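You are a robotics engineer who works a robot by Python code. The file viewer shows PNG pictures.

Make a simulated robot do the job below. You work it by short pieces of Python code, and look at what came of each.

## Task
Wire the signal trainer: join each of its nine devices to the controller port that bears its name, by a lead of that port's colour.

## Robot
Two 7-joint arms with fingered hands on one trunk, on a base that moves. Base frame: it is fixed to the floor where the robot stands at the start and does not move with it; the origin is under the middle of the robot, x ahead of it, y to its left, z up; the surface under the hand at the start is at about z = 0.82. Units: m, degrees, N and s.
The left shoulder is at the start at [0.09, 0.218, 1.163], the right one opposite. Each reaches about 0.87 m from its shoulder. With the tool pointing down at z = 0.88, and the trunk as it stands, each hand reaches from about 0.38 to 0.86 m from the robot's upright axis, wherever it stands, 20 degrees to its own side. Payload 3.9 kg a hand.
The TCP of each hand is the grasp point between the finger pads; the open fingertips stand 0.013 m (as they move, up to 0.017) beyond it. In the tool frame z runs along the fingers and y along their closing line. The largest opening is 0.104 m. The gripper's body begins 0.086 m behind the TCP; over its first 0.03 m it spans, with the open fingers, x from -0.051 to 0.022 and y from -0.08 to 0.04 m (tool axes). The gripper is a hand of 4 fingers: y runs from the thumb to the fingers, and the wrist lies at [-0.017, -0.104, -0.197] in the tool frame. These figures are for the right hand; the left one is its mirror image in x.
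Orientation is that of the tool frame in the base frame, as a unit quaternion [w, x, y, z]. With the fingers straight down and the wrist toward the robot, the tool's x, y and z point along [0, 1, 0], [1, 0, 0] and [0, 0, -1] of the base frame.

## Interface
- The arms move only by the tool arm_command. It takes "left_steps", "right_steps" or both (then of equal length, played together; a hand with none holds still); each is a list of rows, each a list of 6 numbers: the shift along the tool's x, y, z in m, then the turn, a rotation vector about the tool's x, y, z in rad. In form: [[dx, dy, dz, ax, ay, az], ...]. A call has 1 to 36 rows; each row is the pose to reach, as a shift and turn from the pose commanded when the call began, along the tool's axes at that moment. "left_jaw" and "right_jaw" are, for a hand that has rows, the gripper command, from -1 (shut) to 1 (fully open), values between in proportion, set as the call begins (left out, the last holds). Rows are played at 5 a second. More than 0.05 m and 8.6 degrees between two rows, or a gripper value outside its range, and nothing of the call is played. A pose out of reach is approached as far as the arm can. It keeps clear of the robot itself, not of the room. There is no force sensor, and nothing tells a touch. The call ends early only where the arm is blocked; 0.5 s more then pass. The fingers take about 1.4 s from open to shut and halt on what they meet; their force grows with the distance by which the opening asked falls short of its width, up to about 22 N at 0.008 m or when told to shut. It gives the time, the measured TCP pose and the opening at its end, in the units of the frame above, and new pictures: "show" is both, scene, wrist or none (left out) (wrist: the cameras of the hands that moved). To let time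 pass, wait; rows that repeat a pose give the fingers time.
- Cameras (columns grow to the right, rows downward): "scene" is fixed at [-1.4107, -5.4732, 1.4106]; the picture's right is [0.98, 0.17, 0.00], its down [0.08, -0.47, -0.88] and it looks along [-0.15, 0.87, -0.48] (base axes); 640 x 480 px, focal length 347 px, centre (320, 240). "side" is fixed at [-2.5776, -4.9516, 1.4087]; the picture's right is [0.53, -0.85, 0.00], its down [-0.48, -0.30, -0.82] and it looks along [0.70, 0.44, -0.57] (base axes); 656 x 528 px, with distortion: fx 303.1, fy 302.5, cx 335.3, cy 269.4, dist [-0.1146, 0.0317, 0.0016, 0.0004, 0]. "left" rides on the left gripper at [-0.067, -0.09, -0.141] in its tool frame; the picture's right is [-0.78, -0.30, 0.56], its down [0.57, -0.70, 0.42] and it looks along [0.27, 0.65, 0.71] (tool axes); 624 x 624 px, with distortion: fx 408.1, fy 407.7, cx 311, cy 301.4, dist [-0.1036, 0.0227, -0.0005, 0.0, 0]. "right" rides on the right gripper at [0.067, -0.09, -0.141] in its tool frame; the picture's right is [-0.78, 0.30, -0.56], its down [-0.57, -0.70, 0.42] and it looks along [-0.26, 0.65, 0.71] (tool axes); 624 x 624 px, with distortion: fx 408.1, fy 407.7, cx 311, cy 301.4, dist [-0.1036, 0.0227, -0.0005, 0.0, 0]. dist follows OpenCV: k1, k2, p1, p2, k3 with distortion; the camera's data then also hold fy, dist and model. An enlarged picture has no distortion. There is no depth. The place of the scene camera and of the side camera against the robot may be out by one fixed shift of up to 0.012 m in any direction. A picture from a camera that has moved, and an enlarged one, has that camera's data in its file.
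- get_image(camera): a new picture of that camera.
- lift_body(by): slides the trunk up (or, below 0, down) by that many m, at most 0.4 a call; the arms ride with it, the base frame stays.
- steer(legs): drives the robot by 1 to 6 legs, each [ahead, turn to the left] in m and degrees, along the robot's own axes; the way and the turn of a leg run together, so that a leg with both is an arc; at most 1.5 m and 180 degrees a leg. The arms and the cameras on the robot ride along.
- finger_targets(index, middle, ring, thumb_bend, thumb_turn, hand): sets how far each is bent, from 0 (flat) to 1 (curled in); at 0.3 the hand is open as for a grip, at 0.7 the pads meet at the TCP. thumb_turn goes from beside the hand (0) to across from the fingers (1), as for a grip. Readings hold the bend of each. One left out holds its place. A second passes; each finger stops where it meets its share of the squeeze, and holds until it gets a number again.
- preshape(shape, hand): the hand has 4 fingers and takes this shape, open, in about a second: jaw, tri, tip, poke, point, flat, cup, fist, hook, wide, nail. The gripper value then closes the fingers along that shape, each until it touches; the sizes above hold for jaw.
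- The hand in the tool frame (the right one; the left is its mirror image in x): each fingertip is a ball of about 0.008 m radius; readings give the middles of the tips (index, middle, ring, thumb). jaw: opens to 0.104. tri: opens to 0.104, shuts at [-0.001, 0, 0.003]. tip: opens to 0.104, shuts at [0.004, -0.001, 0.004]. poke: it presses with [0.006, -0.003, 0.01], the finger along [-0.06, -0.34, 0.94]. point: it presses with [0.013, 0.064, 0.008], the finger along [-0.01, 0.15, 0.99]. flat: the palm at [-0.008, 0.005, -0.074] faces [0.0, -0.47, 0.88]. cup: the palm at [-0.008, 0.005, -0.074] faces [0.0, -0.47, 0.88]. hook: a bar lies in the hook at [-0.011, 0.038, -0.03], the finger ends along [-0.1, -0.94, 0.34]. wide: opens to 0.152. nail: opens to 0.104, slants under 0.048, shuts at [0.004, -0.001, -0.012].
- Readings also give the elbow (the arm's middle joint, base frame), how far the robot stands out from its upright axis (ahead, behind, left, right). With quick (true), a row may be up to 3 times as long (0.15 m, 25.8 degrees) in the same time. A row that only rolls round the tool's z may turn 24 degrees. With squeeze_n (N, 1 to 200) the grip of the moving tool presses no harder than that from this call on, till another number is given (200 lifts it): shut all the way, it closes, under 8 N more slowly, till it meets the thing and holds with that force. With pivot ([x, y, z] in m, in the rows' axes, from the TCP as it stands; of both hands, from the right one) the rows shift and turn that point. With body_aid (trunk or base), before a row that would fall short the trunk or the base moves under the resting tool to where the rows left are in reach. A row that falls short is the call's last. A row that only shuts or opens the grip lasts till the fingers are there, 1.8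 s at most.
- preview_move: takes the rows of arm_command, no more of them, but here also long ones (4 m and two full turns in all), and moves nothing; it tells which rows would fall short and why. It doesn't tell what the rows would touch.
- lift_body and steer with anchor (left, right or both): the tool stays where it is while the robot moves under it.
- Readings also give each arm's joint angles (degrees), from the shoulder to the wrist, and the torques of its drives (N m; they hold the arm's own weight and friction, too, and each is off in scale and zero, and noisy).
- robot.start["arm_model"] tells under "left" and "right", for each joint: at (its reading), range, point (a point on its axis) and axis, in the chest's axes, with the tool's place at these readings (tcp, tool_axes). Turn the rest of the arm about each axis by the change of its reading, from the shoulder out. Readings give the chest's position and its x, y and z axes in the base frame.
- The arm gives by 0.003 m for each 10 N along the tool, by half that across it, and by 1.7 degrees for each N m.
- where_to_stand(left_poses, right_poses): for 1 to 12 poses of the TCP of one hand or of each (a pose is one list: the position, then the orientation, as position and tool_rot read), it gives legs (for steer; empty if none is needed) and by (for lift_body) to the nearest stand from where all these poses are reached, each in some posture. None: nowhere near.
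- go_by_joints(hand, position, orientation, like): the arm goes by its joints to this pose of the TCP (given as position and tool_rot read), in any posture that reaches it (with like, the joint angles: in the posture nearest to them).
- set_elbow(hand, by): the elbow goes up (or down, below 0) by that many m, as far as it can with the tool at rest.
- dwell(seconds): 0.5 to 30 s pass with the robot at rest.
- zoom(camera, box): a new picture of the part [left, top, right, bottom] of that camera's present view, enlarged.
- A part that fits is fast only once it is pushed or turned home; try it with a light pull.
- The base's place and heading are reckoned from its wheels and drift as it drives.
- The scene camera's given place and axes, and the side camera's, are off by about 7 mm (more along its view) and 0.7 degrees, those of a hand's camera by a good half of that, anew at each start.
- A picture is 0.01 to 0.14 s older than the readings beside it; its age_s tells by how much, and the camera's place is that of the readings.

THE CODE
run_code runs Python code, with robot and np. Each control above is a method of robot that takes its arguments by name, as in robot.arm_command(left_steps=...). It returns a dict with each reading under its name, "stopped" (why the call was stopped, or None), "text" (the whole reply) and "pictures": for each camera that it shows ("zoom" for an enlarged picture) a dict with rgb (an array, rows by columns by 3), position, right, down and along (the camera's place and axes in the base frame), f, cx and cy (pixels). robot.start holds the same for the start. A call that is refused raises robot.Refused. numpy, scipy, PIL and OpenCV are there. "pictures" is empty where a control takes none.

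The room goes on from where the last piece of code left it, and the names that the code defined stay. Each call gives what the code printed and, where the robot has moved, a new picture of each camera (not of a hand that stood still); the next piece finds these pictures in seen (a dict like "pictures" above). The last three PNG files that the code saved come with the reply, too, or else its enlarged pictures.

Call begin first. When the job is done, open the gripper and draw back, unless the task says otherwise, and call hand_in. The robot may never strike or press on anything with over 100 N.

Request:
begin()

```text
The code runs in /workdir/runs/start0.
time: 0.0
left_position: [0.5938, 0.0701, 1.2083]
left_tool_rot: [0.0, 0.707, 0.707, 0.0]
left_width: 0.1037
left_shape: jaw
left_bend: [0.3, 0.3, 0.3, 0.3, 0.98]
left_fingertips: [[-0.0125, 0.0594, 0.0036], [0.0114, 0.06, 0.0042], [0.0345, 0.0603, 0.0], [-0.0005, -0.0604, 0.0016]]
left_joint angles: [78.1, 35.6, -29.9, 101.1, 51.6, -115.2, 55.9]
left_joint torques: [17.54, 5.16, 6.27, 1.16, -0.95, 0.61, 0.22]
left_elbow: [0.3674, 0.3006, 1.1543]
right_position: [0.481, -0.3667, 1.1866]
right_tool_rot: [0.0, 0.707, 0.707, 0.0]
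right_width: 0.1034
right_shape: jaw
right_bend: [0.3, 0.3, 0.3, 0.3, 0.98]
right_fingertips: [[0.0123, 0.0586, 0.0034], [-0.0114, 0.0599, 0.0038], [-0.0354, 0.059, 0.0], [-0.0003, -0.0598, 0.0007]]
right_joint angles: [34.6, 65.7, 17.6, 121.9, 71.7, -115.0, 32.2]
right_joint torques: [7.32, 10.68, 4.72, 0.85, -0.56, 0.86, 0.0]
right_elbow: [0.21, -0.4752, 1.0886]
trunk travel left (down, up): [-0.6, 0.34]
robot x, y, heading: [0.004, -0.0005, 0.0]
stands out: [0.671, 0.235, 0.376, 0.554]
chest position: [0.0004, 0.0016, 1.1465]
chest axes: [[1.0, 0.0, -0.0002], [0.0, 1.0, 0.0001], [0.0002, -0.0001, 1.0]]
at 0 s; pictures: scene, right, left, side
```

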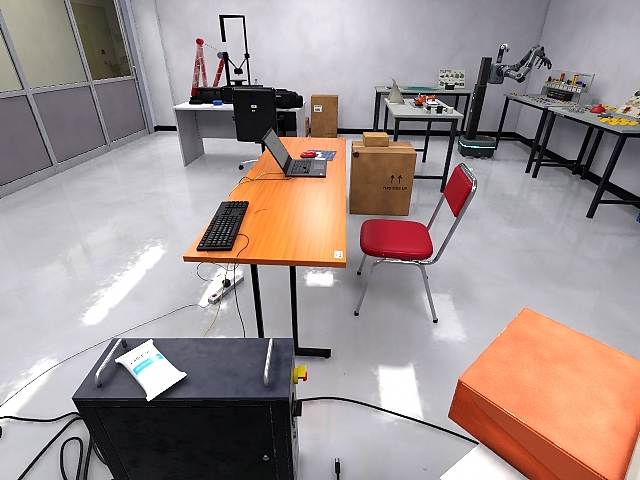

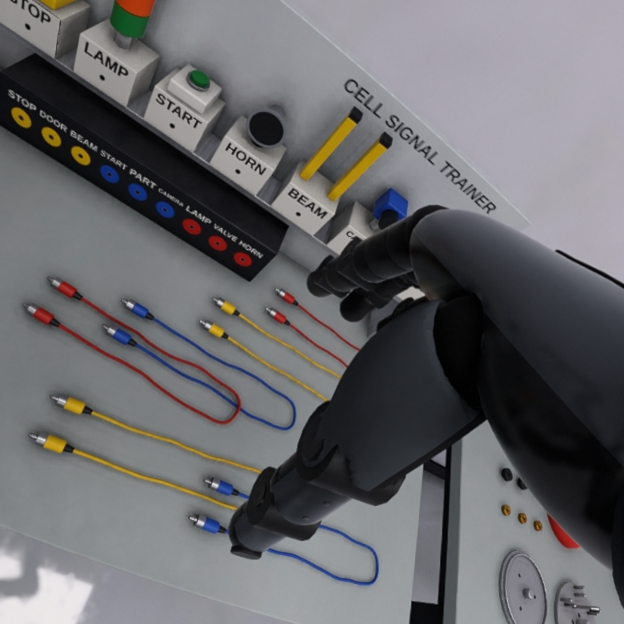

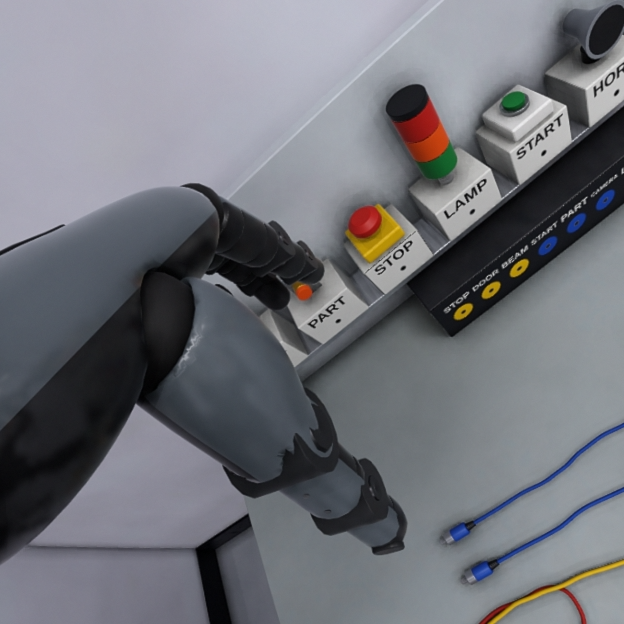

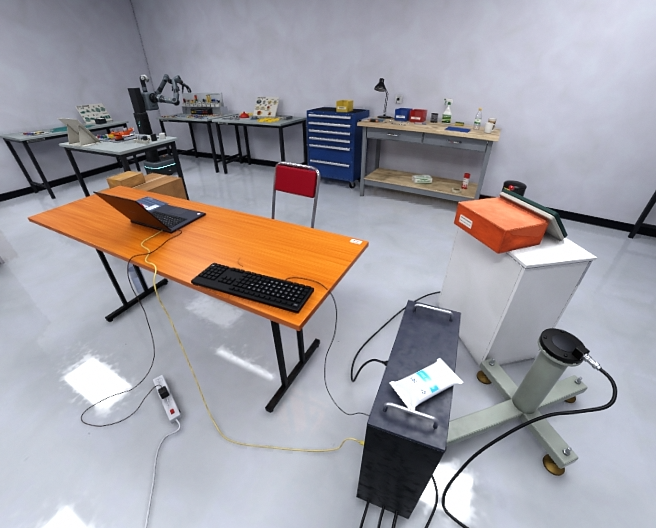

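```python
import json
for k,v in robot.start.items():
    if k not in ('pictures','text'): print(k, v)
for k,p in robot.start['pictures'].items():
    print(k,{a:(b if a!='rgb' else b.shape) for a,b in p.items()})
r=robot.zoom(camera='scene',box=[480,40,640,160])
r=robot.zoom(camera='side',box=[130,60,260,160])
```

```text
stopped None
time 0.0
left_position [0.5938, 0.0701, 1.2083]
left_tool_rot [0.0, 0.707, 0.707, 0.0]
left_width 0.1037
left_shape jaw
left_bend [0.3, 0.3, 0.3, 0.3, 0.98]
left_fingertips [[-0.0125, 0.0594, 0.0036], [0.0114, 0.06, 0.0042], [0.0345, 0.0603, 0.0], [-0.0005, -0.0604, 0.0016]]
left_joint angles [78.1, 35.6, -29.9, 101.1, 51.6, -115.2, 55.9]
left_joint torques [17.54, 5.16, 6.27, 1.16, -0.95, 0.61, 0.22]
left_elbow [0.3674, 0.3006, 1.1543]
right_position [0.481, -0.3667, 1.1866]
right_tool_rot [0.0, 0.707, 0.707, 0.0]
right_width 0.1034
right_shape jaw
right_bend [0.3, 0.3, 0.3, 0.3, 0.98]
right_fingertips [[0.0123, 0.0586, 0.0034], [-0.0114, 0.0599, 0.0038], [-0.0354, 0.059, 0.0], [-0.0003, -0.0598, 0.0007]]
right_joint angles [34.6, 65.7, 17.6, 121.9, 71.7, -115.0, 32.2]
right_joint torques [7.32, 10.68, 4.72, 0.85, -0.56, 0.86, 0.0]
right_elbow [0.21, -0.4752, 1.0886]
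trunk travel left (down, up) [-0.6, 0.34]
robot x, y, heading [0.004, -0.0005, 0.0]
stands out [0.671, 0.235, 0.376, 0.554]
chest position [0.0004, 0.0016, 1.1465]
chest axes [[1.0, 0.0, -0.0002], [0.0, 1.0, 0.0001], [0.0002, -0.0001, 1.0]]
arm_model {'left': {'at': [78.05, 35.65, -29.93, 101.07, 51.59, -115.17, 55.89], 'range': [[-66.0, 170.0], [-23.0, 147.0], [-147.0, 147.0], [2.0, 144.0], [-164.0, 164.0], [-115.0, 115.0], [-172.0, 172.0]], 'point': [[0.0698, 0.1537, 0.0001], [0.0899, 0.2184, 0.0156], [0.1704, 0.2496, 0.0075], [0.3682, 0.3019, 0.0075], [0.4135, 0.2268, 0.0788], [0.4888, 0.0877, 0.259], [0.5219, 0.0877, 0.2151]], 'axis': [[0.0001, -0.9554, -0.2954], [0.2068, -0.289, 0.9347], [-0.928, -0.3605, 0.0939], [0.1653, -0.6244, -0.7634], [-0.1494, 0.7493, -0.6452], [-0.6612, -0.5609, -0.4983], [-0.6019, 0.0001, 0.7986]], 'slides': [False, False, False, False, False, False, False], 'tcp': [0.5933, 0.0708, 0.0625], 'tool_axes': [[0.0, 1.0, -0.0001], [1.0, 0.0, 0.0001], [0.0001, -0.0001, -1.0]]}, 'right': {'at': [34.61, 65.73, 17.65, 121.89, 71.69, -115.02, 32.23], 'range': [[-66.0, 170.0], [-23.0, 147.0], [-147.0, 147.0], [2.0, 144.0], [-164.0, 164.0], [-115.0, 115.0], [-172.0, 172.0]], 'point': [[0.0698, -0.1534, 0.0001], [0.0814, -0.2219, 0.0036], [0.1141, -0.2979, -0.0224], [0.2097, -0.4748, -0.0604], [0.2685, -0.4439, 0.0311], [0.3776, -0.3839, 0.2361], [0.4107, -0.3839, 0.1922]], 'axis': [[-0.0001, -0.9553, 0.2956], [-0.8229, -0.1679, -0.5427], [0.3761, -0.877, -0.2989], [-0.6553, -0.4798, 0.5834], [0.3575, 0.4834, 0.7991], [0.4259, -0.8459, 0.3211], [0.602, -0.0001, -0.7985]], 'slides': [False, False, False, False, False, False, False], 'tcp': [0.4821, -0.3671, 0.0396], 'tool_axes': [[0.0, 1.0, -0.0001], [1.0, 0.0, 0.0002], [0.0002, -0.0001, -1.0]]}}
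scene {'position': array([-1.4107, -5.4732,  1.4106]), 'right': array([0.9849, 0.1732, 0.    ]), 'down': array([ 0.0827, -0.4702, -0.8787]), 'along': array([-0.1522,  0.8654, -0.4775]), 'f': 347.0, 'cx': 320.0, 'cy': 240.0, 'age_s': 0.114, 'rgb': (480, 640, 3)}
right {'position': array([ 0.3913, -0.3006,  1.3277]), 'right': array([ 0.2961, -0.7759,  0.557 ]), 'down': array([-0.7009, -0.5728, -0.4251]), 'along': array([ 0.6489, -0.2645, -0.7134]), 'f': 408.1, 'cx': 311.0, 'cy': 301.4, 'fy': 407.7, 'dist': array([-0.1036,  0.0227, -0.0005,  0.    ,  0.    ]), 'model': 'radial', 'age_s': 0.017, 'rgb': (624, 624, 3)}
left {'position': array([0.5029, 0.0039, 1.35  ]), 'right': array([-0.2974, -0.7756, -0.5569]), 'down': array([-0.7006,  0.5735, -0.4245]), 'along': array([ 0.6486,  0.2639, -0.714 ]), 'f': 408.1, 'cx': 311.0, 'cy': 301.4, 'fy': 407.7, 'dist': array([-0.1036,  0.0227, -0.0005,  0.    ,  0.    ]), 'model': 'radial', 'age_s': 0.032, 'rgb': (624, 624, 3)}
side {'position': array([-2.5776, -4.9516,  1.4087]), 'right': array([ 0.5305, -0.8477,  0.    ]), 'down': array([-0.4846, -0.3033, -0.8205]), 'along': array([ 0.6955,  0.4352, -0.5717]), 'f': 303.1, 'cx': 335.3, 'cy': 269.4, 'fy': 302.5, 'dist': array([-0.1146,  0.0317,  0.0016,  0.0004,  0.    ]), 'model': 'radial', 'age_s': 0.126, 'rgb': (528, 656, 3)}
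at 0 s; pictures: 002_zoom.png, 003_zoom.png
```

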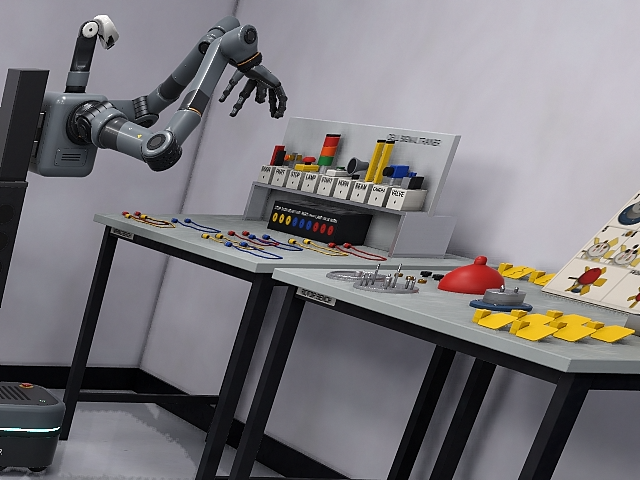

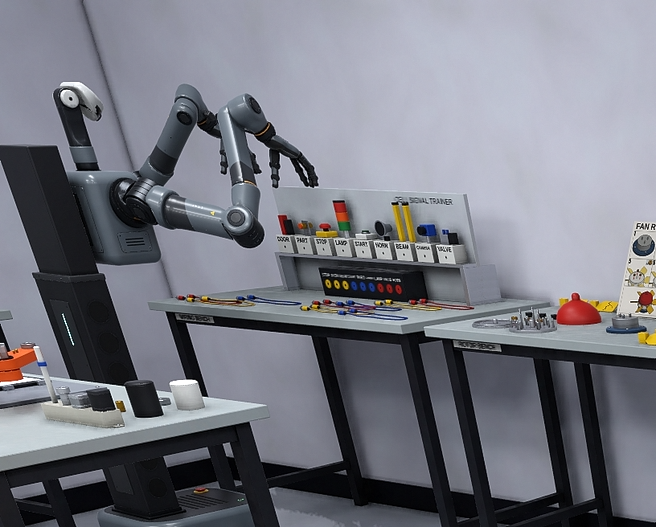

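```python
r=robot.zoom(camera='right',box=[0,0,312,312])
print({a:(b if a!='rgb' else b.shape) for a,b in r['pictures']['zoom'].items()})
r=robot.zoom(camera='right',box=[0,250,200,450])
r=robot.zoom(camera='left',box=[420,490,540,610])
```

```text
{'position': array([ 0.3913, -0.3006,  1.3277]), 'right': array([ 0.2961, -0.7759,  0.557 ]), 'down': array([-0.7009, -0.5728, -0.4251]), 'along': array([ 0.6489, -0.2645, -0.7134]), 'f': 735.3, 'cx': 622.1, 'cy': 603.1, 'age_s': 0.017, 'rgb': (624, 624, 3)}
at 0 s; pictures: 004_zoom.png, 005_zoom.png, 006_zoom.png
```

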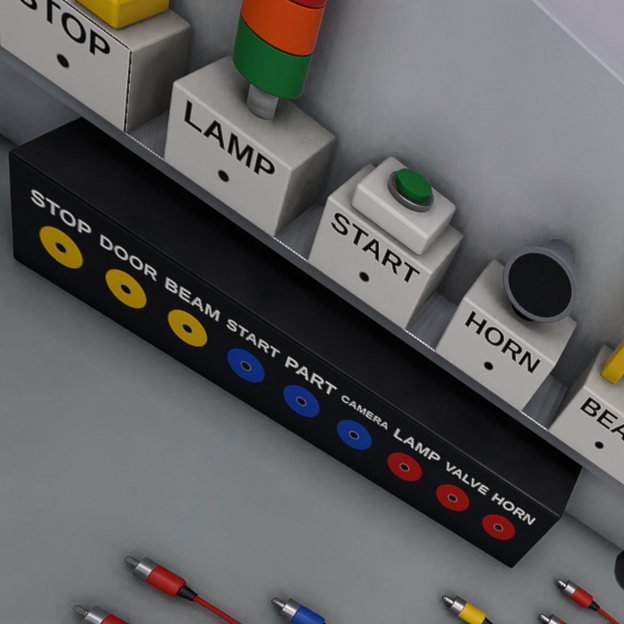

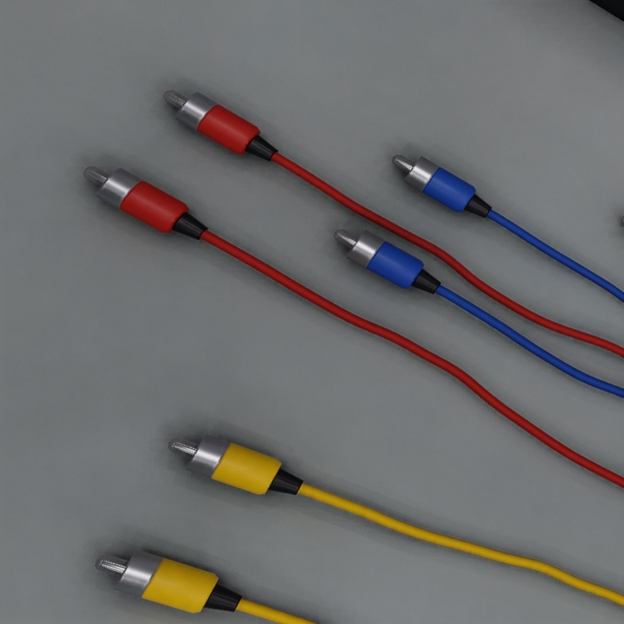

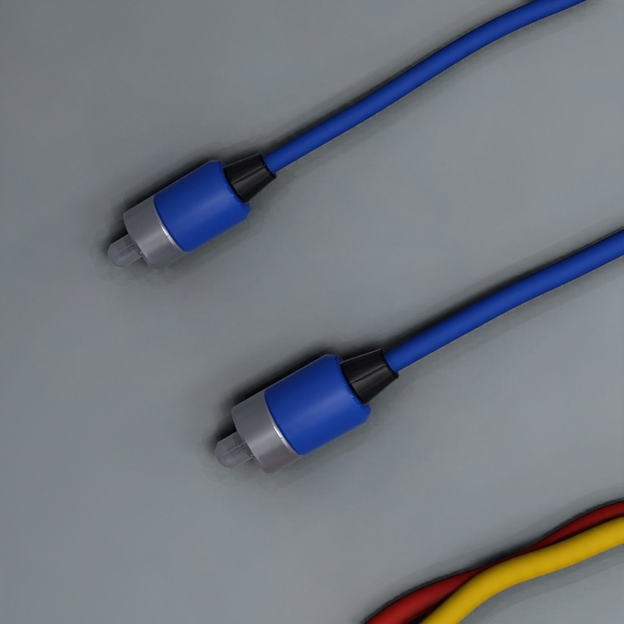

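```python
import cv2, os, time, pickle
from PIL import Image, ImageDraw
from scipy.spatial.transform import Rotation as Rot
from scipy.optimize import least_squares
np.set_printoptions(precision=4,suppress=True,linewidth=160)
def q2R(q): return Rot.from_quat([q[1],q[2],q[3],q[0]]).as_matrix()
def R2q(R):
    q=Rot.from_matrix(R).as_quat(); return [float(q[3]),float(q[0]),float(q[1]),float(q[2])]
def camR(p):
    R=np.array([p['right'],p['down'],p['along']]).T
    u,s,vt=np.linalg.svd(R); return u@vt
def Kof(p): return np.array([[p['f'],0,p['cx']],[0,p.get('fy',p['f']),p['cy']],[0,0,1.]])
def Dof(p): return np.array(p.get('dist',np.zeros(5)),float)
def proj(p,X):
    X=np.asarray(X,float); sh=X.shape[:-1]
    c=(X.reshape(-1,3)-p['position'])@camR(p)
    z=np.maximum(c[:,2],1e-6); x=c[:,0]/z; y=c[:,1]/z
    k1,k2,p1,p2,k3=Dof(p); r2=x*x+y*y
    r2c=np.minimum(r2,3)
    d=1+k1*r2c+k2*r2c**2+k3*r2c**3
    xd=x*d+2*p1*x*y+p2*(r2+2*x*x); yd=y*d+p1*(r2+2*y*y)+2*p2*x*y
    K=Kof(p)
    return np.stack([K[0,0]*xd+K[0,2],K[1,1]*yd+K[1,2]],-1).reshape(sh+(2,))
def ray(p,uv):
    n=cv2.undistortPointsIter(np.array([[uv]],float),Kof(p),Dof(p),None,None,(3,50,1e-9))[0,0]
    d=camR(p)@np.array([n[0],n[1],1.]); return np.array(p['position'],float),d/np.linalg.norm(d)
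def onplane(p,uv,val,ax=2):
    o,d=ray(p,uv); return o+d*(val-o[ax])/d[ax]
def tri(obs):
    A=np.zeros((3,3));b=np.zeros(3)
    rs=[ray(p,uv) for p,uv in obs]
    for o,d in rs:
        M=np.eye(3)-np.outer(d,d);A+=M;b+=M@o
    X=np.linalg.solve(A,b)
    return X,[float(np.linalg.norm(np.cross(X-o,d))) for o,d in rs]
def ortho(p,z=0.82,xr=(0.35,0.95),yr=(-0.65,0.65),res=0.001):
    xs=np.arange(xr[1],xr[0],-res); ys=np.arange(yr[1],yr[0],-res)
    X=np.stack(np.broadcast_arrays(xs[:,None],ys[None,:],z),-1)
    uv=proj(p,X).astype(np.float32)
    return cv2.remap(p['rgb'],uv[...,0],uv[...,1],cv2.INTER_CUBIC)
def save(name,im): Image.fromarray(np.ascontiguousarray(im)).save(name)
P0=robot.start['pictures']
a=ortho(P0['right']);b=ortho(P0['left'])
save('o.png',np.vstack([a,b]))
print(tri([(P0['right'],(22,117)),(P0['left'],(463,312))]))
print(tri([(P0['right'],(52,137)),(P0['left'],(491,290))]))
print(tri([(P0['right'],(165,210)),(P0['left'],(604,200))]))
print(tri([(P0['right'],(102,77)),(P0['left'],(473,209))]))
print(tri([(P0['right'],(173,126)),(P0['left'],(544,153))]))
print(tri([(P0['right'],(238,172)),(P0['left'],(616,93))]))
```

```text
(array([ 0.7685, -0.0031,  0.8689]), [0.0005538596908834782, 0.0005538596908833948])
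(array([ 0.7715, -0.0469,  0.8692]), [0.0011487933989412487, 0.0011487933989411045])
(array([ 0.7839, -0.218 ,  0.8714]), [0.0017702634495097211, 0.0017702634495097966])
(array([ 0.8054, -0.0762,  0.9767]), [0.002920331252894763, 0.002920331252894675])
(array([ 0.8141, -0.1729,  0.9745]), [0.0014076391179833102, 0.00140763911798337])
(array([ 0.8211, -0.2696,  0.9752]), [0.0019185589453383802, 0.0019185589453383067])
at 0 s; pictures: o.png
```

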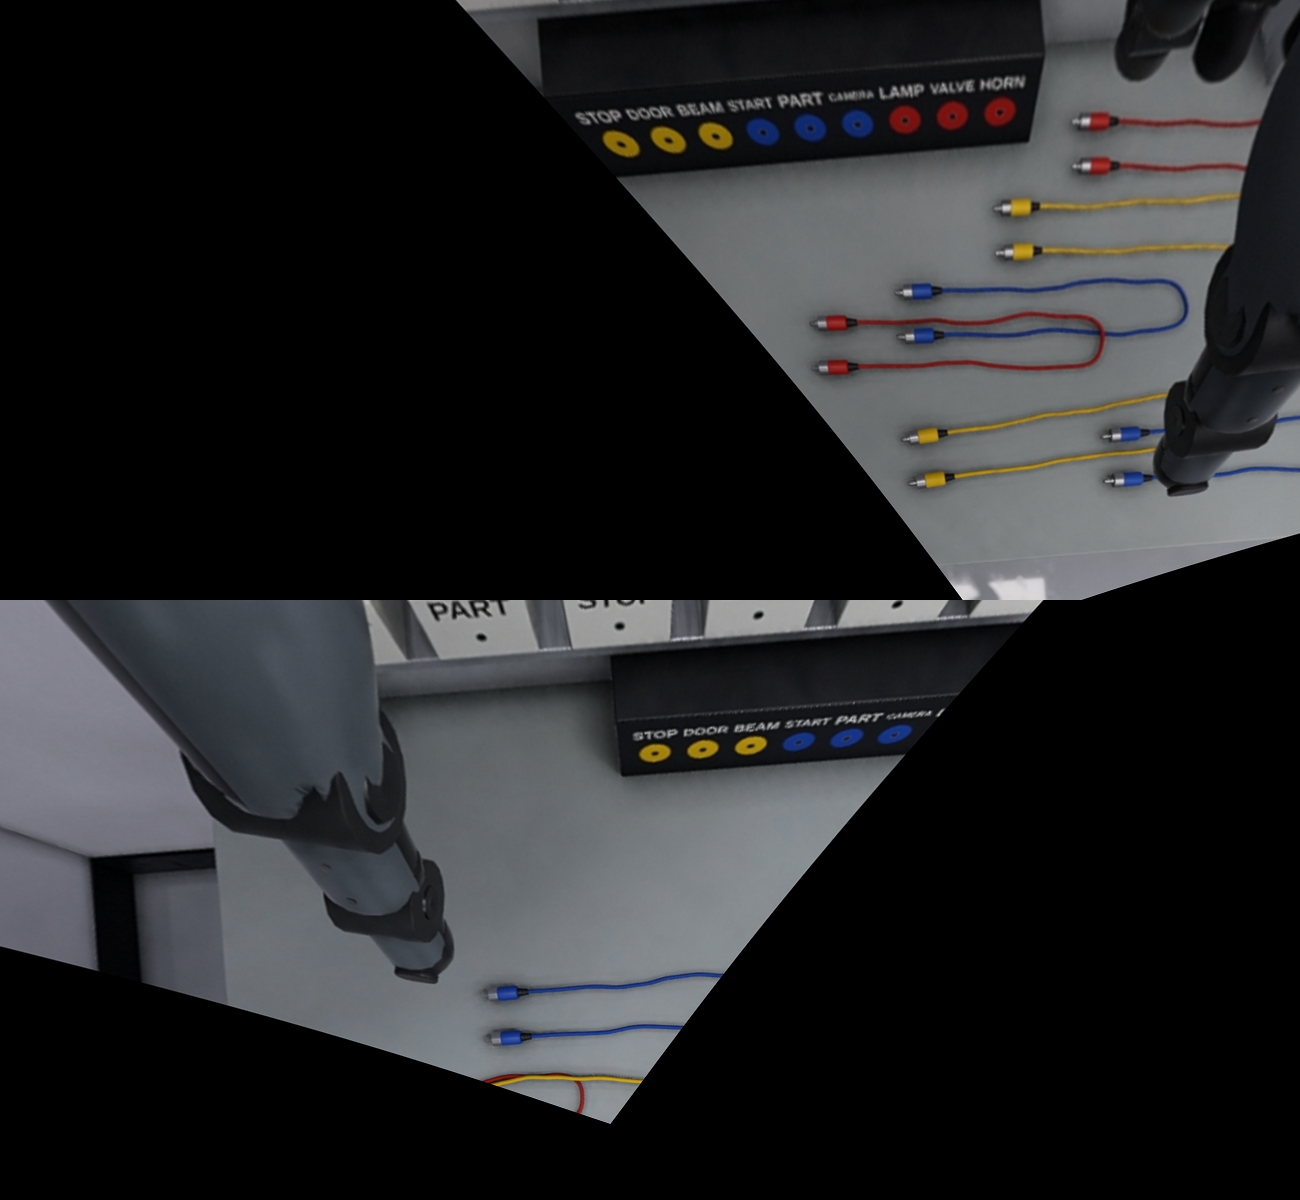

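```python
AM=robot.start['arm_model']
S=dict(robot.start)   # latest readings
def upd(r):
    for k,v in r.items():
        if k not in ('pictures','text'): S[k]=v
    return r
def pose(h): return np.array(S[h+'_position'],float), q2R(S[h+'_tool_rot'])
def fk(h,q,full=False):
    m=AM[h]; R=np.eye(3); t=np.zeros(3); pts=[]; axs=[]
    for i in range(7):
        p=np.array(m['point'][i]); a=np.array(m['axis'][i]); a=a/np.linalg.norm(a)
        pts.append(R@p+t); axs.append(R@a)
        Ri=Rot.from_rotvec(a*np.radians(q[i]-m['at'][i])).as_matrix()
        t=t+R@(p-Ri@p); R=R@Ri
    P=R@np.array(m['tcp'])+t; Rt=R@np.array(m['tool_axes']).T
    return (P,Rt,np.array(pts),np.array(axs)) if full else (P,Rt)
def chest(): return np.array(S['chest position']), np.array(S['chest axes']).T
for h in ('left','right'):
    P,Rt,pts,axs=fk(h,S[h+'_joint angles'],True); c,Rc=chest(); print(c+Rc@P, pts+c)
    P,Rt,pts,axs=fk(h,[0,0,0,0,0,0,0],True); print('zero',P,Rt,pts,axs,sep='\n')
R0=np.array([[0,1,0],[1,0,0],[0,0,-1.]]).T
def Rx(a): return Rot.from_euler('x',a,degrees=True).as_matrix()
def Ry(a): return Rot.from_euler('y',a,degrees=True).as_matrix()
def Rz(a): return Rot.from_euler('z',a,degrees=True).as_matrix()
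def rel(p0,R0_,p,R): return list(map(float,np.r_[R0_.T@(p-p0),Rot.from_matrix(R0_.T@R).as_rotvec()]))
def prev(h,p,R):
    p0,Rr=pose(h); r=robot.preview_move(**{h+'_steps':[rel(p0,Rr,np.array(p),R)]}); return r['text']
print(prev('left',[0.45,0.12,1.15],R0))
print(prev('right',[0.45,-0.45,1.15],R0))
```

```text
[0.5933 0.0719 1.2094] [[0.0702 0.1553 1.1466]
 [0.0903 0.22   1.1621]
 [0.1708 0.2511 1.1541]
 [0.3687 0.3032 1.1542]
 [0.4138 0.2281 1.2256]
 [0.4887 0.089  1.4059]
 [0.5219 0.0889 1.362 ]]
zero
[ 0.0353  0.2676 -0.8497]
[[ 0.0001  0.7989 -0.6015]
 [ 1.     -0.0002 -0.0002]
 [-0.0002 -0.6015 -0.7989]]
[[ 0.0698  0.1537  0.0001]
 [ 0.0697  0.2232  0.0001]
 [ 0.0698  0.2231 -0.0866]
 [ 0.0997  0.223  -0.2891]
 [ 0.0699  0.2231 -0.3981]
 [ 0.07    0.2846 -0.6299]
 [ 0.07    0.2846 -0.6848]]
[[ 0.0001 -0.9554 -0.2954]
 [ 1.     -0.      0.0003]
 [-0.0002  0.0002  1.    ]
 [ 0.     -1.      0.0002]
 [-0.0003  0.0002  1.    ]
 [-0.     -1.      0.0002]
 [-0.0004  0.0003  1.    ]]
[ 0.4826 -0.3652  1.1856] [[ 0.0702 -0.1518  1.1466]
 [ 0.0818 -0.2203  1.1501]
 [ 0.1145 -0.2963  1.1241]
 [ 0.2102 -0.4731  1.0859]
 [ 0.269  -0.4422  1.1774]
 [ 0.3783 -0.3821  1.3823]
 [ 0.4114 -0.3821  1.3384]]
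zero
[ 0.0351 -0.2678 -0.8497]
[[ 0.0001  0.7988 -0.6016]
 [ 1.     -0.0002 -0.0002]
 [-0.0003 -0.6016 -0.7988]]
[[ 0.0698 -0.1534  0.0001]
 [ 0.0697 -0.223   0.0002]
 [ 0.0698 -0.2228 -0.0866]
 [ 0.0996 -0.2229 -0.289 ]
 [ 0.0698 -0.223  -0.3981]
 [ 0.0699 -0.2846 -0.6299]
 [ 0.0699 -0.2846 -0.6849]]
[[-0.0001 -0.9553  0.2956]
 [-1.     -0.     -0.0002]
 [ 0.0002 -0.0001 -1.    ]
 [-0.     -1.      0.0002]
 [ 0.0003 -0.0001 -1.    ]
 [-0.0001 -1.      0.0002]
 [ 0.0003 -0.0003 -1.    ]]
every row is in reach
left fingertips at the last pose, as now bent (base frame): [[0.509, 0.109, 1.148], [0.51, 0.132, 1.147], [0.51, 0.156, 1.151], [0.39, 0.121, 1.15]]
every row is in reach
right fingertips at the last pose, as now bent (base frame): [[0.51, -0.439, 1.147], [0.511, -0.462, 1.146], [0.51, -0.486, 1.15], [0.391, -0.451, 1.149]]
at 0 s; pictures: scene, side
```

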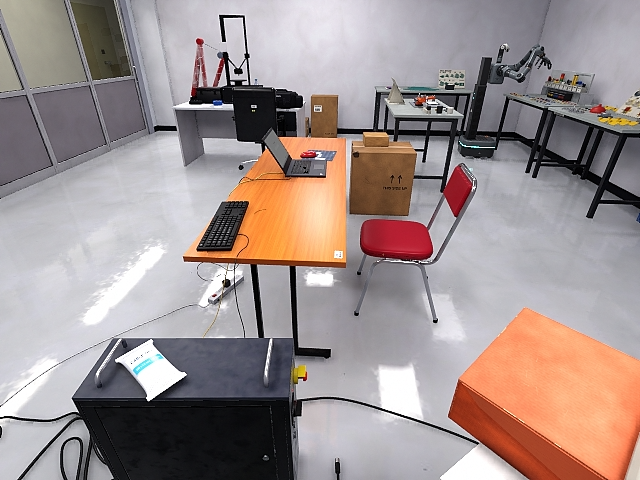

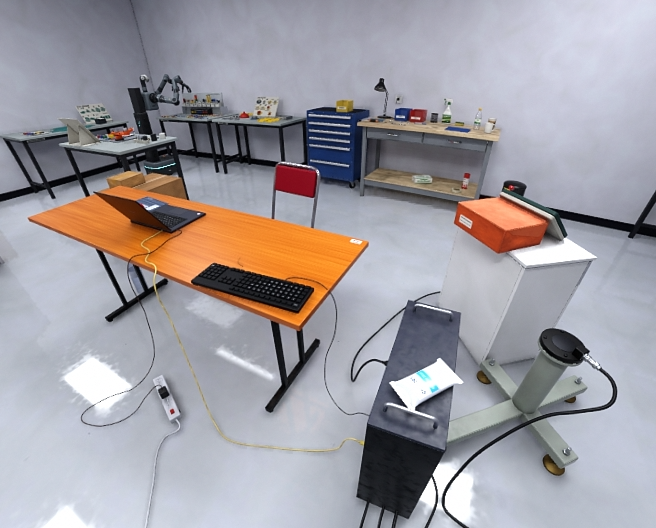

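```python
CMD={h:pose(h) for h in ('left','right')}
def sync(h=None):
    for k in ([h] if h else ['left','right']): CMD[k]=pose(k)
def interp(p0,Ra,p1,Rb,step,astep):
    rv=Rot.from_matrix(Ra.T@Rb).as_rotvec()
    n=max(1,int(np.ceil(max(np.linalg.norm(p1-p0)/step,np.degrees(np.linalg.norm(rv))/astep)-1e-9)))
    return [(p0+(p1-p0)*i/n,Ra@Rot.from_rotvec(rv*i/n).as_matrix()) for i in range(1,n+1)]
def play(h,path,jaw=None,verbose=True,**kw):
    r=None
    for i in range(0,len(path),36):
        seg=path[i:i+36]; p0,Ra=CMD[h]
        args={h+'_steps':[rel(p0,Ra,p,R) for p,R in seg]}
        if jaw is not None and i==0: args[h+'_jaw']=float(jaw)
        r=upd(robot.arm_command(**args,**kw))
        CMD[h]=(np.array(seg[-1][0]),np.array(seg[-1][1]))
        p,R=pose(h); e=p-CMD[h][0]; ea=np.degrees(Rot.from_matrix(R@CMD[h][1].T).as_rotvec())
        if r['stopped']:
            print('STOPPED',r['stopped']); print(r['text'][:600]); sync(h); break
    if verbose: print(h,'at',p,'err mm',(e*1000).round(1),'deg',ea.round(1),'w',S[h+'_width'],'q',S[h+'_joint angles'])
    return r
def move(h,p=None,R=None,step=0.03,astep=7,jaw=None,**kw):
    p0,Ra=CMD[h]
    p=p0 if p is None else np.array(p,float); R=Ra if R is None else R
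    return play(h,interp(p0,Ra,p,R,step,astep),jaw=jaw,**kw)
SHOTS=[]
def shot(c):
    r=upd(robot.get_image(camera=c)); p=r['pictures'][c]; p['cam']=c
    if c in('left','right'): p['tcp']=pose(c)
    p['t']=S['time']; p['base']=list(S['robot x, y, heading']); SHOTS.append(p); return p
def zoom(c,box):
    r=upd(robot.zoom(camera=c,box=[int(round(b)) for b in box])); p=r['pictures']['zoom']; p['cam']=c
    if c in('left','right'): p['tcp']=pose(c)
    p['t']=S['time']; return p
l0=shot('left'); r0=shot('right')
move('left',[0.42,0.20,1.15],R0)
l1=shot('left')
move('right',[0.45,-0.50,1.15],R0)
r1=shot('right')
save('o.png',np.vstack([ortho(l1,yr=(-0.75,0.75)),ortho(r1,yr=(-0.75,0.75))]))
```

```text
left at [0.4266 0.1945 1.157 ] err mm [ 6.6 -5.5  7. ] deg [-0.2  0.2  0.5] w 0.1037 q [47.6, 68.2, -2.3, 143.9, 80.7, -114.4, 67.8]
right at [ 0.4507 -0.5022  1.1483] err mm [ 0.7 -2.2 -1.7] deg [0.2 0.  0. ] w 0.1034 q [3.5, 74.3, 40.8, 112.6, 79.6, -100.5, 12.9]
at 4 s; pictures: scene, right, left, side, o.png
```

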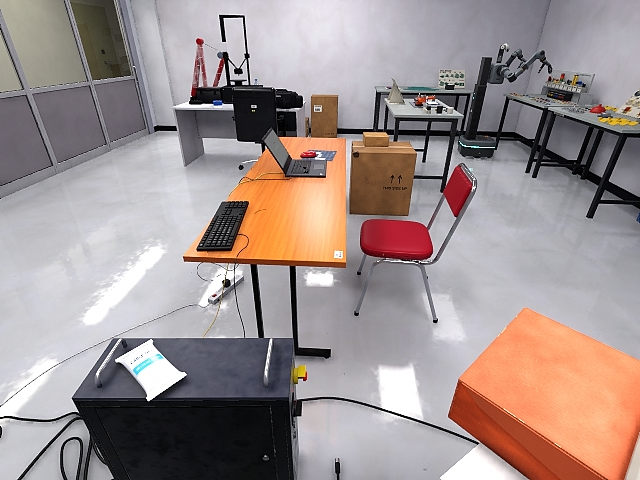

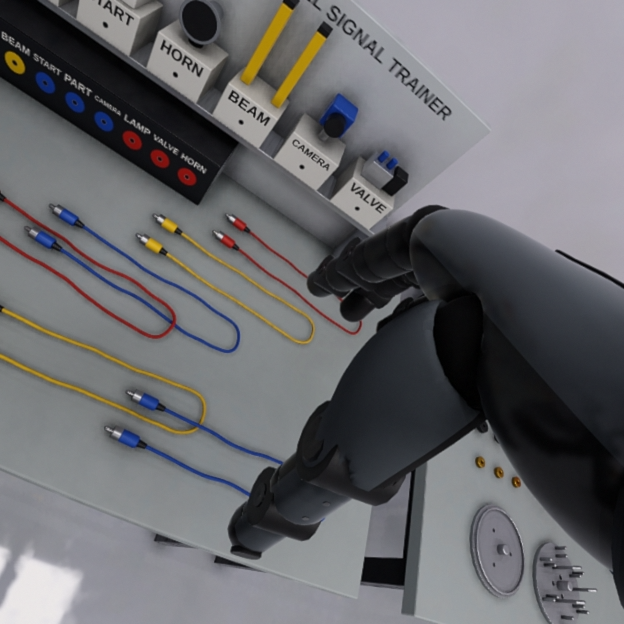

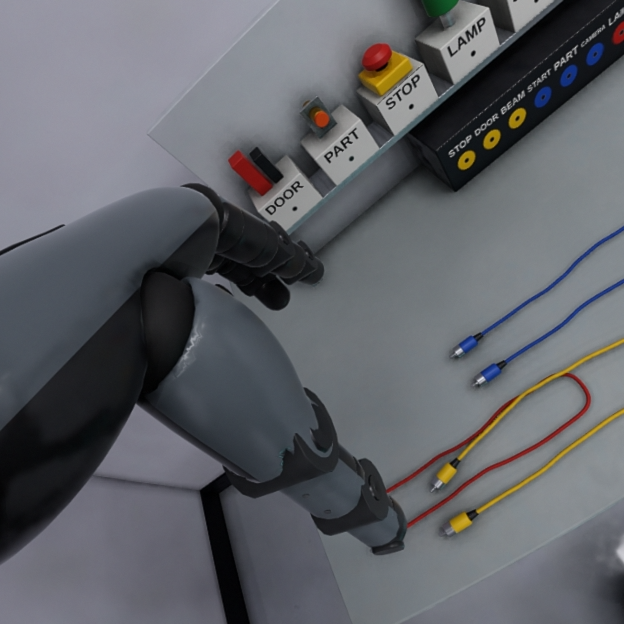

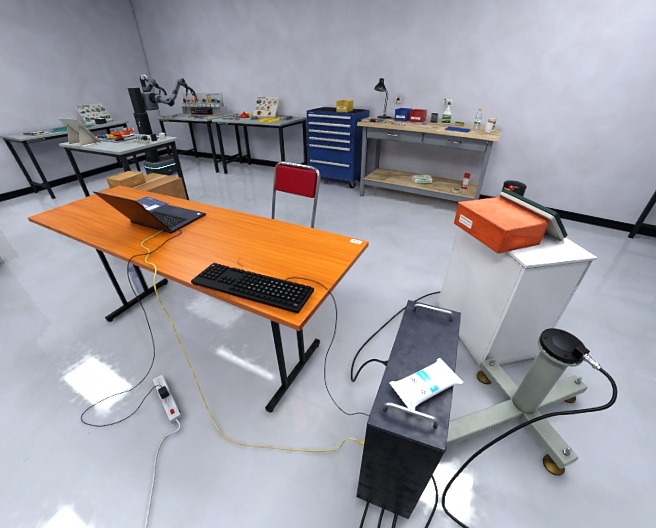

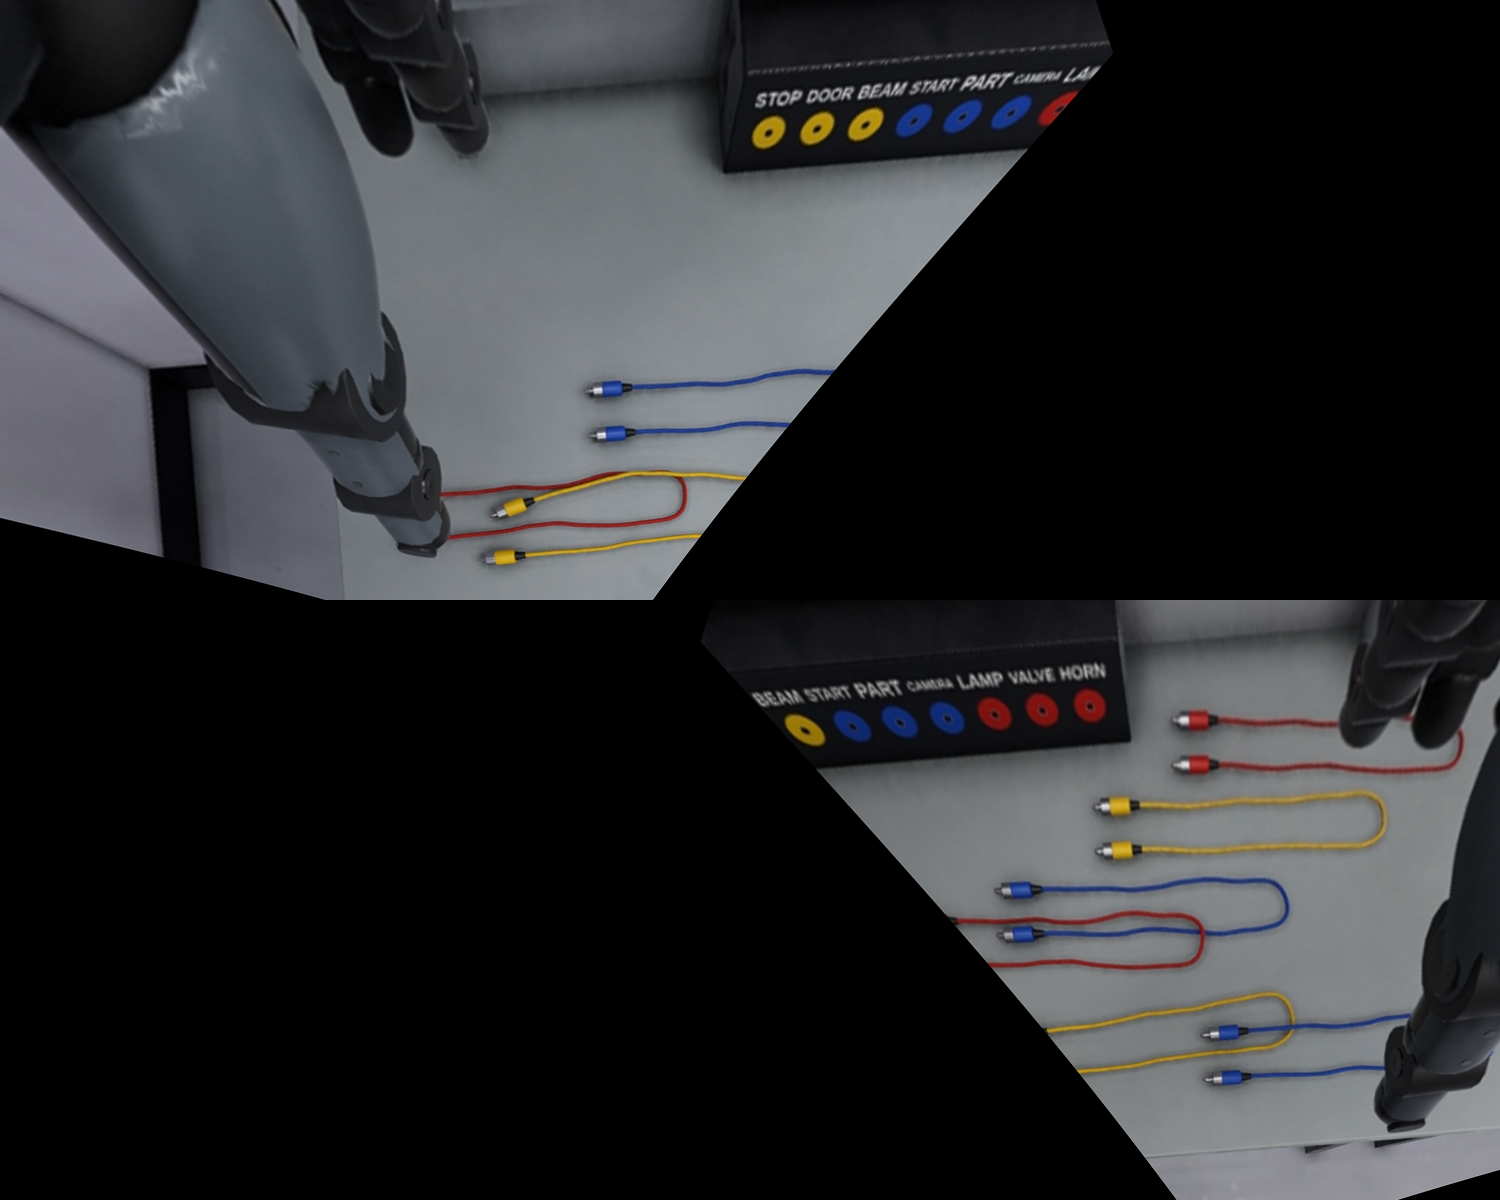

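```python
sync()
def fing(h): print(S[h+'_shape'],S[h+'_width'],S[h+'_bend'],S[h+'_fingertips'])
def jaw(h,v,n=1,**kw):
    p,R=CMD[h]; r=play(h,[(p,R)]*n,jaw=v,verbose=False,**kw); return r
for sh in ('tri','nail','tip'):
    r=upd(robot.preshape(shape=sh,hand='right')); fing('right')
    for v in (0,-0.4,-0.7,-1):
        jaw('right',v); print(v,end=' '); fing('right')
print(r['text'])
```

```text
tri 0.1037 [0.3, 0.3, 0.93, 0.3, 0.98] [[0.0123, 0.0586, 0.0034], [-0.0114, 0.0599, 0.0038], [-0.0305, -0.007, -0.051], [-0.0003, -0.0598, 0.0007]]
0 tri 0.0489 [0.52, 0.51, 0.96, 0.51, 1.0] [[0.0098, 0.031, 0.004], [-0.0111, 0.0313, 0.0039], [-0.0298, -0.0071, -0.0558], [-0.0004, -0.0331, 0.0036]]
-0.4 tri 0.0303 [0.59, 0.59, 0.95, 0.59, 1.0] [[0.0088, 0.0225, 0.0033], [-0.0112, 0.0223, 0.0031], [-0.0298, -0.0071, -0.0558], [-0.0004, -0.0214, 0.0014]]
-0.7 tri 0.0159 [0.69, 0.68, 0.97, 0.63, 1.0] [[0.0081, 0.0113, 0.0031], [-0.0116, 0.0116, 0.0018], [-0.0304, -0.0075, -0.0561], [0.0008, -0.0092, 0.0012]]
-1 tri 0.0 [0.71, 0.72, 0.97, 0.7, 1.0] [[0.007, 0.0039, 0.0043], [-0.0107, 0.0017, 0.0026], [-0.0302, -0.0068, -0.057], [-0.0012, -0.0043, 0.0015]]
nail 0.0945 [0.33, 0.93, 0.95, 0.35, 0.98] [[0.012, 0.0541, 0.0042], [-0.0114, -0.0034, -0.0451], [-0.03, -0.0069, -0.0548], [0.0, -0.0528, 0.0031]]
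0 nail 0.0519 [0.58, 0.93, 0.95, 0.4, 1.0] [[0.0099, 0.0316, -0.0088], [-0.0109, -0.0041, -0.0458], [-0.0306, -0.0069, -0.0542], [0.0007, -0.0327, -0.0097]]
-0.4 nail 0.0315 [0.71, 0.93, 0.95, 0.5, 1.0] [[0.0096, 0.0209, -0.0124], [-0.0104, -0.003, -0.0458], [-0.0306, -0.0069, -0.0542], [0.0017, -0.0236, -0.014]]
-0.7 nail 0.0145 [0.75, 0.94, 0.96, 0.5, 1.0] [[0.0076, 0.0114, -0.0131], [-0.011, -0.004, -0.0479], [-0.0305, -0.0068, -0.0557], [0.0007, -0.014, -0.0139]]
-1 nail 0.0 [0.77, 0.94, 0.96, 0.56, 1.0] [[0.0075, 0.0021, -0.0115], [-0.0108, -0.0038, -0.0479], [-0.0305, -0.0068, -0.0557], [0.0, -0.0074, -0.014]]
tip 0.0929 [0.33, 0.93, 0.95, 0.35, 0.98] [[0.012, 0.0556, 0.004], [-0.0115, -0.0042, -0.0464], [-0.0297, -0.0063, -0.0541], [0.0, -0.0561, 0.0019]]
0 tip 0.0518 [0.5, 0.93, 0.95, 0.5, 1.0] [[0.0104, 0.0331, 0.0039], [-0.0115, -0.0042, -0.0464], [-0.0297, -0.0063, -0.0541], [0.0003, -0.0347, 0.0027]]
-0.4 tip 0.0298 [0.59, 0.93, 0.95, 0.6, 1.0] [[0.0093, 0.0209, 0.0041], [-0.0115, -0.0042, -0.0464], [-0.0297, -0.0063, -0.0541], [-0.0004, -0.0251, 0.0037]]
-0.7 tip 0.0139 [0.64, 0.93, 0.95, 0.65, 1.0] [[0.0081, 0.0146, 0.0039], [-0.0115, -0.0042, -0.0464], [-0.0297, -0.0063, -0.0541], [0.0005, -0.0152, 0.0022]]
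-1 tip 0.0 [0.7, 0.94, 0.96, 0.7, 1.0] [[0.0076, 0.0025, 0.004], [-0.011, -0.0035, -0.0479], [-0.0293, -0.0065, -0.0553], [-0.001, -0.0058, 0.0021]]
time: 18.1
left_position: [0.4269, 0.1946, 1.1571]
left_tool_rot: [0.0, 0.704, 0.71, -0.004]
left_width: 0.1037
left_shape: jaw
left_bend: [0.3, 0.3, 0.3, 0.3, 0.98]
left_fingertips: [[-0.0125, 0.0594, 0.0036], [0.0114, 0.06, 0.0042], [0.0345, 0.0603, 0.0], [-0.0005, -0.0604, 0.0016]]
left_joint angles: [47.1, 67.3, -2.3, 144.2, 79.8, -114.9, 67.7]
left_joint torques: [11.24, 6.87, 5.17, -2.33, -1.07, 0.43, 0.21]
left_elbow: [0.2429, 0.4629, 1.117]
right_position: [0.4508, -0.5019, 1.1485]
right_tool_rot: [0.0, 0.707, 0.707, 0.0]
right_width: 0.0929
right_shape: tip
right_bend: [0.33, 0.93, 0.95, 0.35, 0.98]
right_fingertips: [[0.012, 0.0556, 0.004], [-0.0115, -0.0042, -0.0464], [-0.0297, -0.0063, -0.0541], [0.0, -0.0561, 0.0019]]
right_joint angles: [3.5, 74.3, 40.7, 112.6, 79.6, -100.6, 13.0]
right_joint torques: [5.02, 15.03, 5.79, 1.74, -0.57, 0.84, -0.02]
right_elbow: [0.1008, -0.5031, 1.0907]
trunk travel left (down, up): [-0.6, 0.34]
robot x, y, heading: [0.004, -0.0005, 0.0]
stands out: [0.517, 0.235, 0.538, 0.572]
chest position: [0.0003, 0.0008, 1.1505]
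chest axes: [[1.0, 0.0, -0.0001], [0.0, 1.0, 0.0001], [0.0001, -0.0001, 1.0]]
at 24 s; pictures: scene, right, side
```

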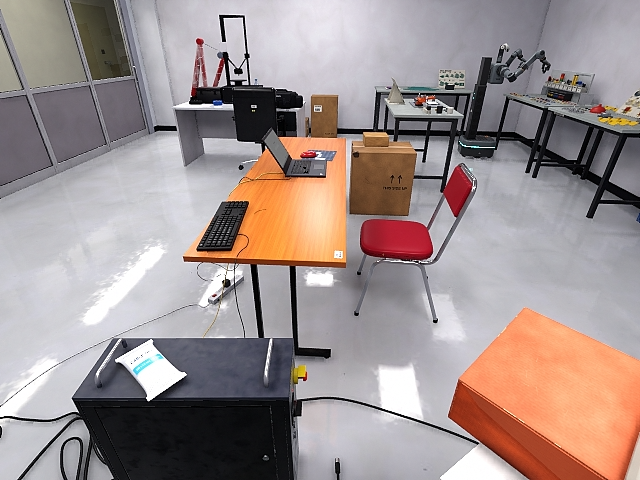

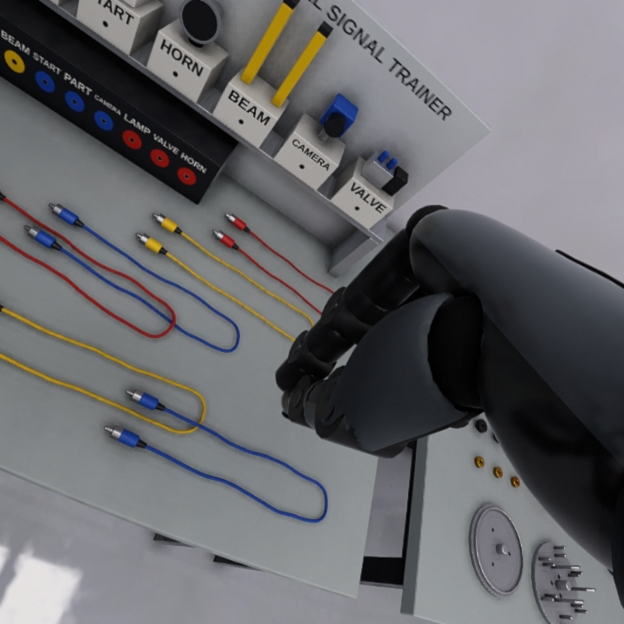

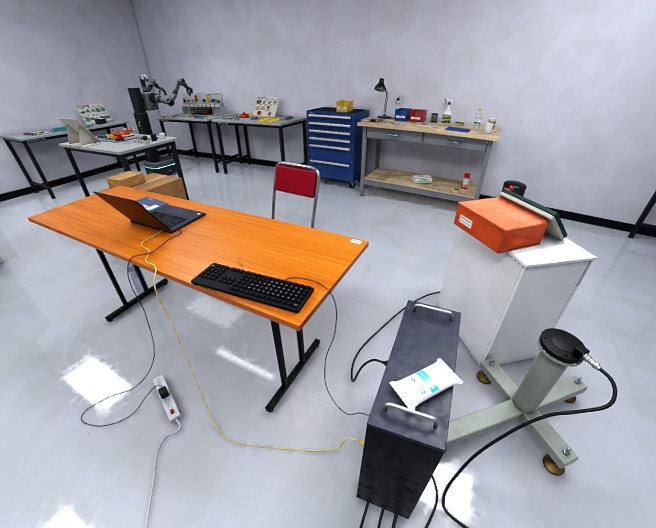

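```python
LIM={h:np.array(AM[h]['range']) for h in AM}
def ik(h,p,R,q0=None,cpos=None,cR=None,it=80,margin=3):
    c,Rc=chest()
    if cpos is not None: c=np.array(cpos)
    if cR is not None: Rc=cR
    pc=Rc.T@(np.array(p)-c); Rr=Rc.T@R
    q=np.array(S[h+'_joint angles'] if q0 is None else q0,float); lo=LIM[h][:,0]+margin; hi=LIM[h][:,1]-margin
    mid=(lo+hi)/2; rng=(hi-lo)/2
    for k in range(it):
        P,Rt,pts,axs=fk(h,q,True)
        e=np.r_[pc-P,0.25*Rot.from_matrix(Rr@Rt.T).as_rotvec()]
        if np.linalg.norm(e)<2e-4 and k>8: break
        J=np.vstack([np.cross(axs,P-pts).T,0.25*axs.T])
        Jp=J.T@np.linalg.inv(J@J.T+4e-4*np.eye(6))
        g=-((q-mid)/rng)**5*0.15
        dq=Jp@e+(np.eye(7)-Jp@J)@g*(k<it-15)
        dq=np.degrees(dq); m=np.abs(dq).max()
        if m>15: dq*=15/m
        q=np.clip(q+dq,lo,hi)
    P,Rt,pts,axs=fk(h,q,True)
    err=np.linalg.norm(np.r_[pc-P,0.25*Rot.from_matrix(Rr@Rt.T).as_rotvec()])
    return q,err,(Rc@pts.T).T+c
def unit(v): v=np.array(v,float); return v/np.linalg.norm(v)
# nominal mounts
MNT={}
for h,ps in (('left',[l0]),('right',[r0])):
    p=ps[0]; t,R=p['tcp']; MNT[h]=(R.T@(p['position']-t),R.T@camR(p)); print(h,MNT[h])
def lookpose(h,cpos,target,uv=None,roll=0):
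    # tool pose that puts the camera at cpos with target at pixel uv; roll 0 = tool x level
    if uv is None: uv=(170,290) if h=='right' else (452,290)
    m,Rm=MNT[h]; d=Rm@unit([(uv[0]-311)/408,(uv[1]-301)/408,1])
    w=unit(np.array(target)-cpos)
    a=unit(np.array([1,0,0])-d*d[0]); b=unit(np.cross([0,0,1],w))
    R=np.array([w,b,np.cross(w,b)]).T@np.array([d,a,np.cross(d,a)])
    R=Rot.from_rotvec(w*np.radians(roll)).as_matrix()@R
    return np.array(cpos)-R@m,R
views=[([0.42,-0.45,1.15],[0.82,-0.42,0.94],0),([0.42,-0.25,1.12],[0.82,-0.35,0.94],30),([0.42,-0.3,1.05],[0.8,-0.15,0.92],60),([0.45,-0.15,1.2],[0.8,-0.2,0.92],10)]
for c,t,ro in views:
    p,R=lookpose('right',np.array(c),t,roll=ro); q,e,pts=ik('right',p,R); print(p,q.round(),round(e,4),pts[3],pts[5])
```

```text
left (array([-0.0662, -0.0909, -0.1417]), array([[-0.7755,  0.5735,  0.2639],
       [-0.2974, -0.7006,  0.6486],
       [ 0.5569,  0.4245,  0.7139]]))
right (array([ 0.0661, -0.0897, -0.1411]), array([[-0.7759, -0.5727, -0.2645],
       [ 0.2961, -0.7009,  0.6489],
       [-0.557 ,  0.4251,  0.7134]]))
[ 0.572  -0.5079  1.0734] [  1.  55.  29. 113.  61. -60.   0.] 0.0 [ 0.0994 -0.4665  0.9958] [ 0.3844 -0.5348  1.1912]
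[ 0.5397 -0.3418  1.0223] [ -7.  41.  -0. 138.  -2. -68.  75.] 0.0002 [ 0.0658 -0.413   0.9315] [ 0.3407 -0.3122  1.1185]
[ 0.5631 -0.281   0.9428] [-10.  23.   8. 128.  42. -45.  45.] 0.0001 [ 0.046  -0.3397  0.8859] [ 0.3732 -0.3786  1.0076]
[ 0.5621 -0.2348  1.0879] [ 36.  80. -27. 138.  39. -82.  82.] 0.0002 [ 0.1893 -0.4904  1.1326] [ 0.3964 -0.2269  1.237 ]
at 24 s; pictures: none, as the robot has not moved
```

```python
def zoom_at(c,p,X,half):
    uv=proj(p,X); u=np.clip(uv[0],half,624-half); v=np.clip(uv[1],half,624-half)
    return zoom(c,[u-half,v-half,u+half,v+half])
PN=['STOP','DOOR','BEAM','START','PART','CAMERA','LAMP','VALVE','HORN']
DN=['DOOR','PART','STOP','LAMP','START','HORN','BEAM','CAMERA','VALVE']
yaw=np.radians(4.3); tv=np.array([np.sin(yaw),-np.cos(yaw),0])
SK={}
for i,n in enumerate(PN): SK['p'+n]=np.array([0.768,-0.003,0.869])+tv*0.043*i
for i,n in enumerate(DN): SK['d'+n]=np.array([0.8135,-0.173,0.975])+tv*0.097*(i-4)
CAL=[]
def calshots(h):
    p=shot(h); out=[p]
    boxes=[[0,0,208,208],[208,0,416,208],[0,208,208,416],[208,208,416,416],[0,416,208,624],[208,416,416,624],[416,0,624,208],[416,208,624,416],[416,416,624,624]]
    uv=np.array([proj(p,v) for v in SK.values()])
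    for b in boxes:
        if ((uv[:,0]>b[0])&(uv[:,0]<b[2])&(uv[:,1]>b[1])&(uv[:,1]<b[3])).any(): out.append(zoom(h,b))
    CAL.append(out); return p
ims=[calshots('right')['rgb']]
for c,t,ro in views:
    p,R=lookpose('right',np.array(c),t,roll=ro); move('right',p,R); upd(robot.dwell(seconds=0.5))
    ims.append(calshots('right')['rgb'])
save('o.png',np.vstack([np.hstack(ims[1:3]),np.hstack(ims[3:5])]))
```

```text
right at [ 0.5716 -0.5057  1.0763] err mm [-0.4  2.2  2.9] deg [-0.2  0.2  0.2] w 0.0 q [1.9, 54.6, 29.7, 112.9, 60.9, -61.6, 0.4]
right at [ 0.5391 -0.3397  1.0231] err mm [-0.6  2.1  0.8] deg [-0.3 -0.  -0.1] w 0.0 q [-1.8, 23.3, 1.6, 138.2, -6.4, -71.8, 57.8]
right at [ 0.5633 -0.2794  0.9444] err mm [0.2 1.6 1.6] deg [-0.3 -0.1  0. ] w 0.0 q [-9.3, 22.1, 8.5, 128.1, 41.8, -46.5, 44.8]
right at [ 0.564  -0.2344  1.0888] err mm [1.9 0.4 0.9] deg [-0.3  0.  -0.3] w 0.0 q [30.2, 43.3, -12.9, 133.3, 18.5, -101.3, 55.9]
at 33 s; pictures: scene, right, side, o.png
```

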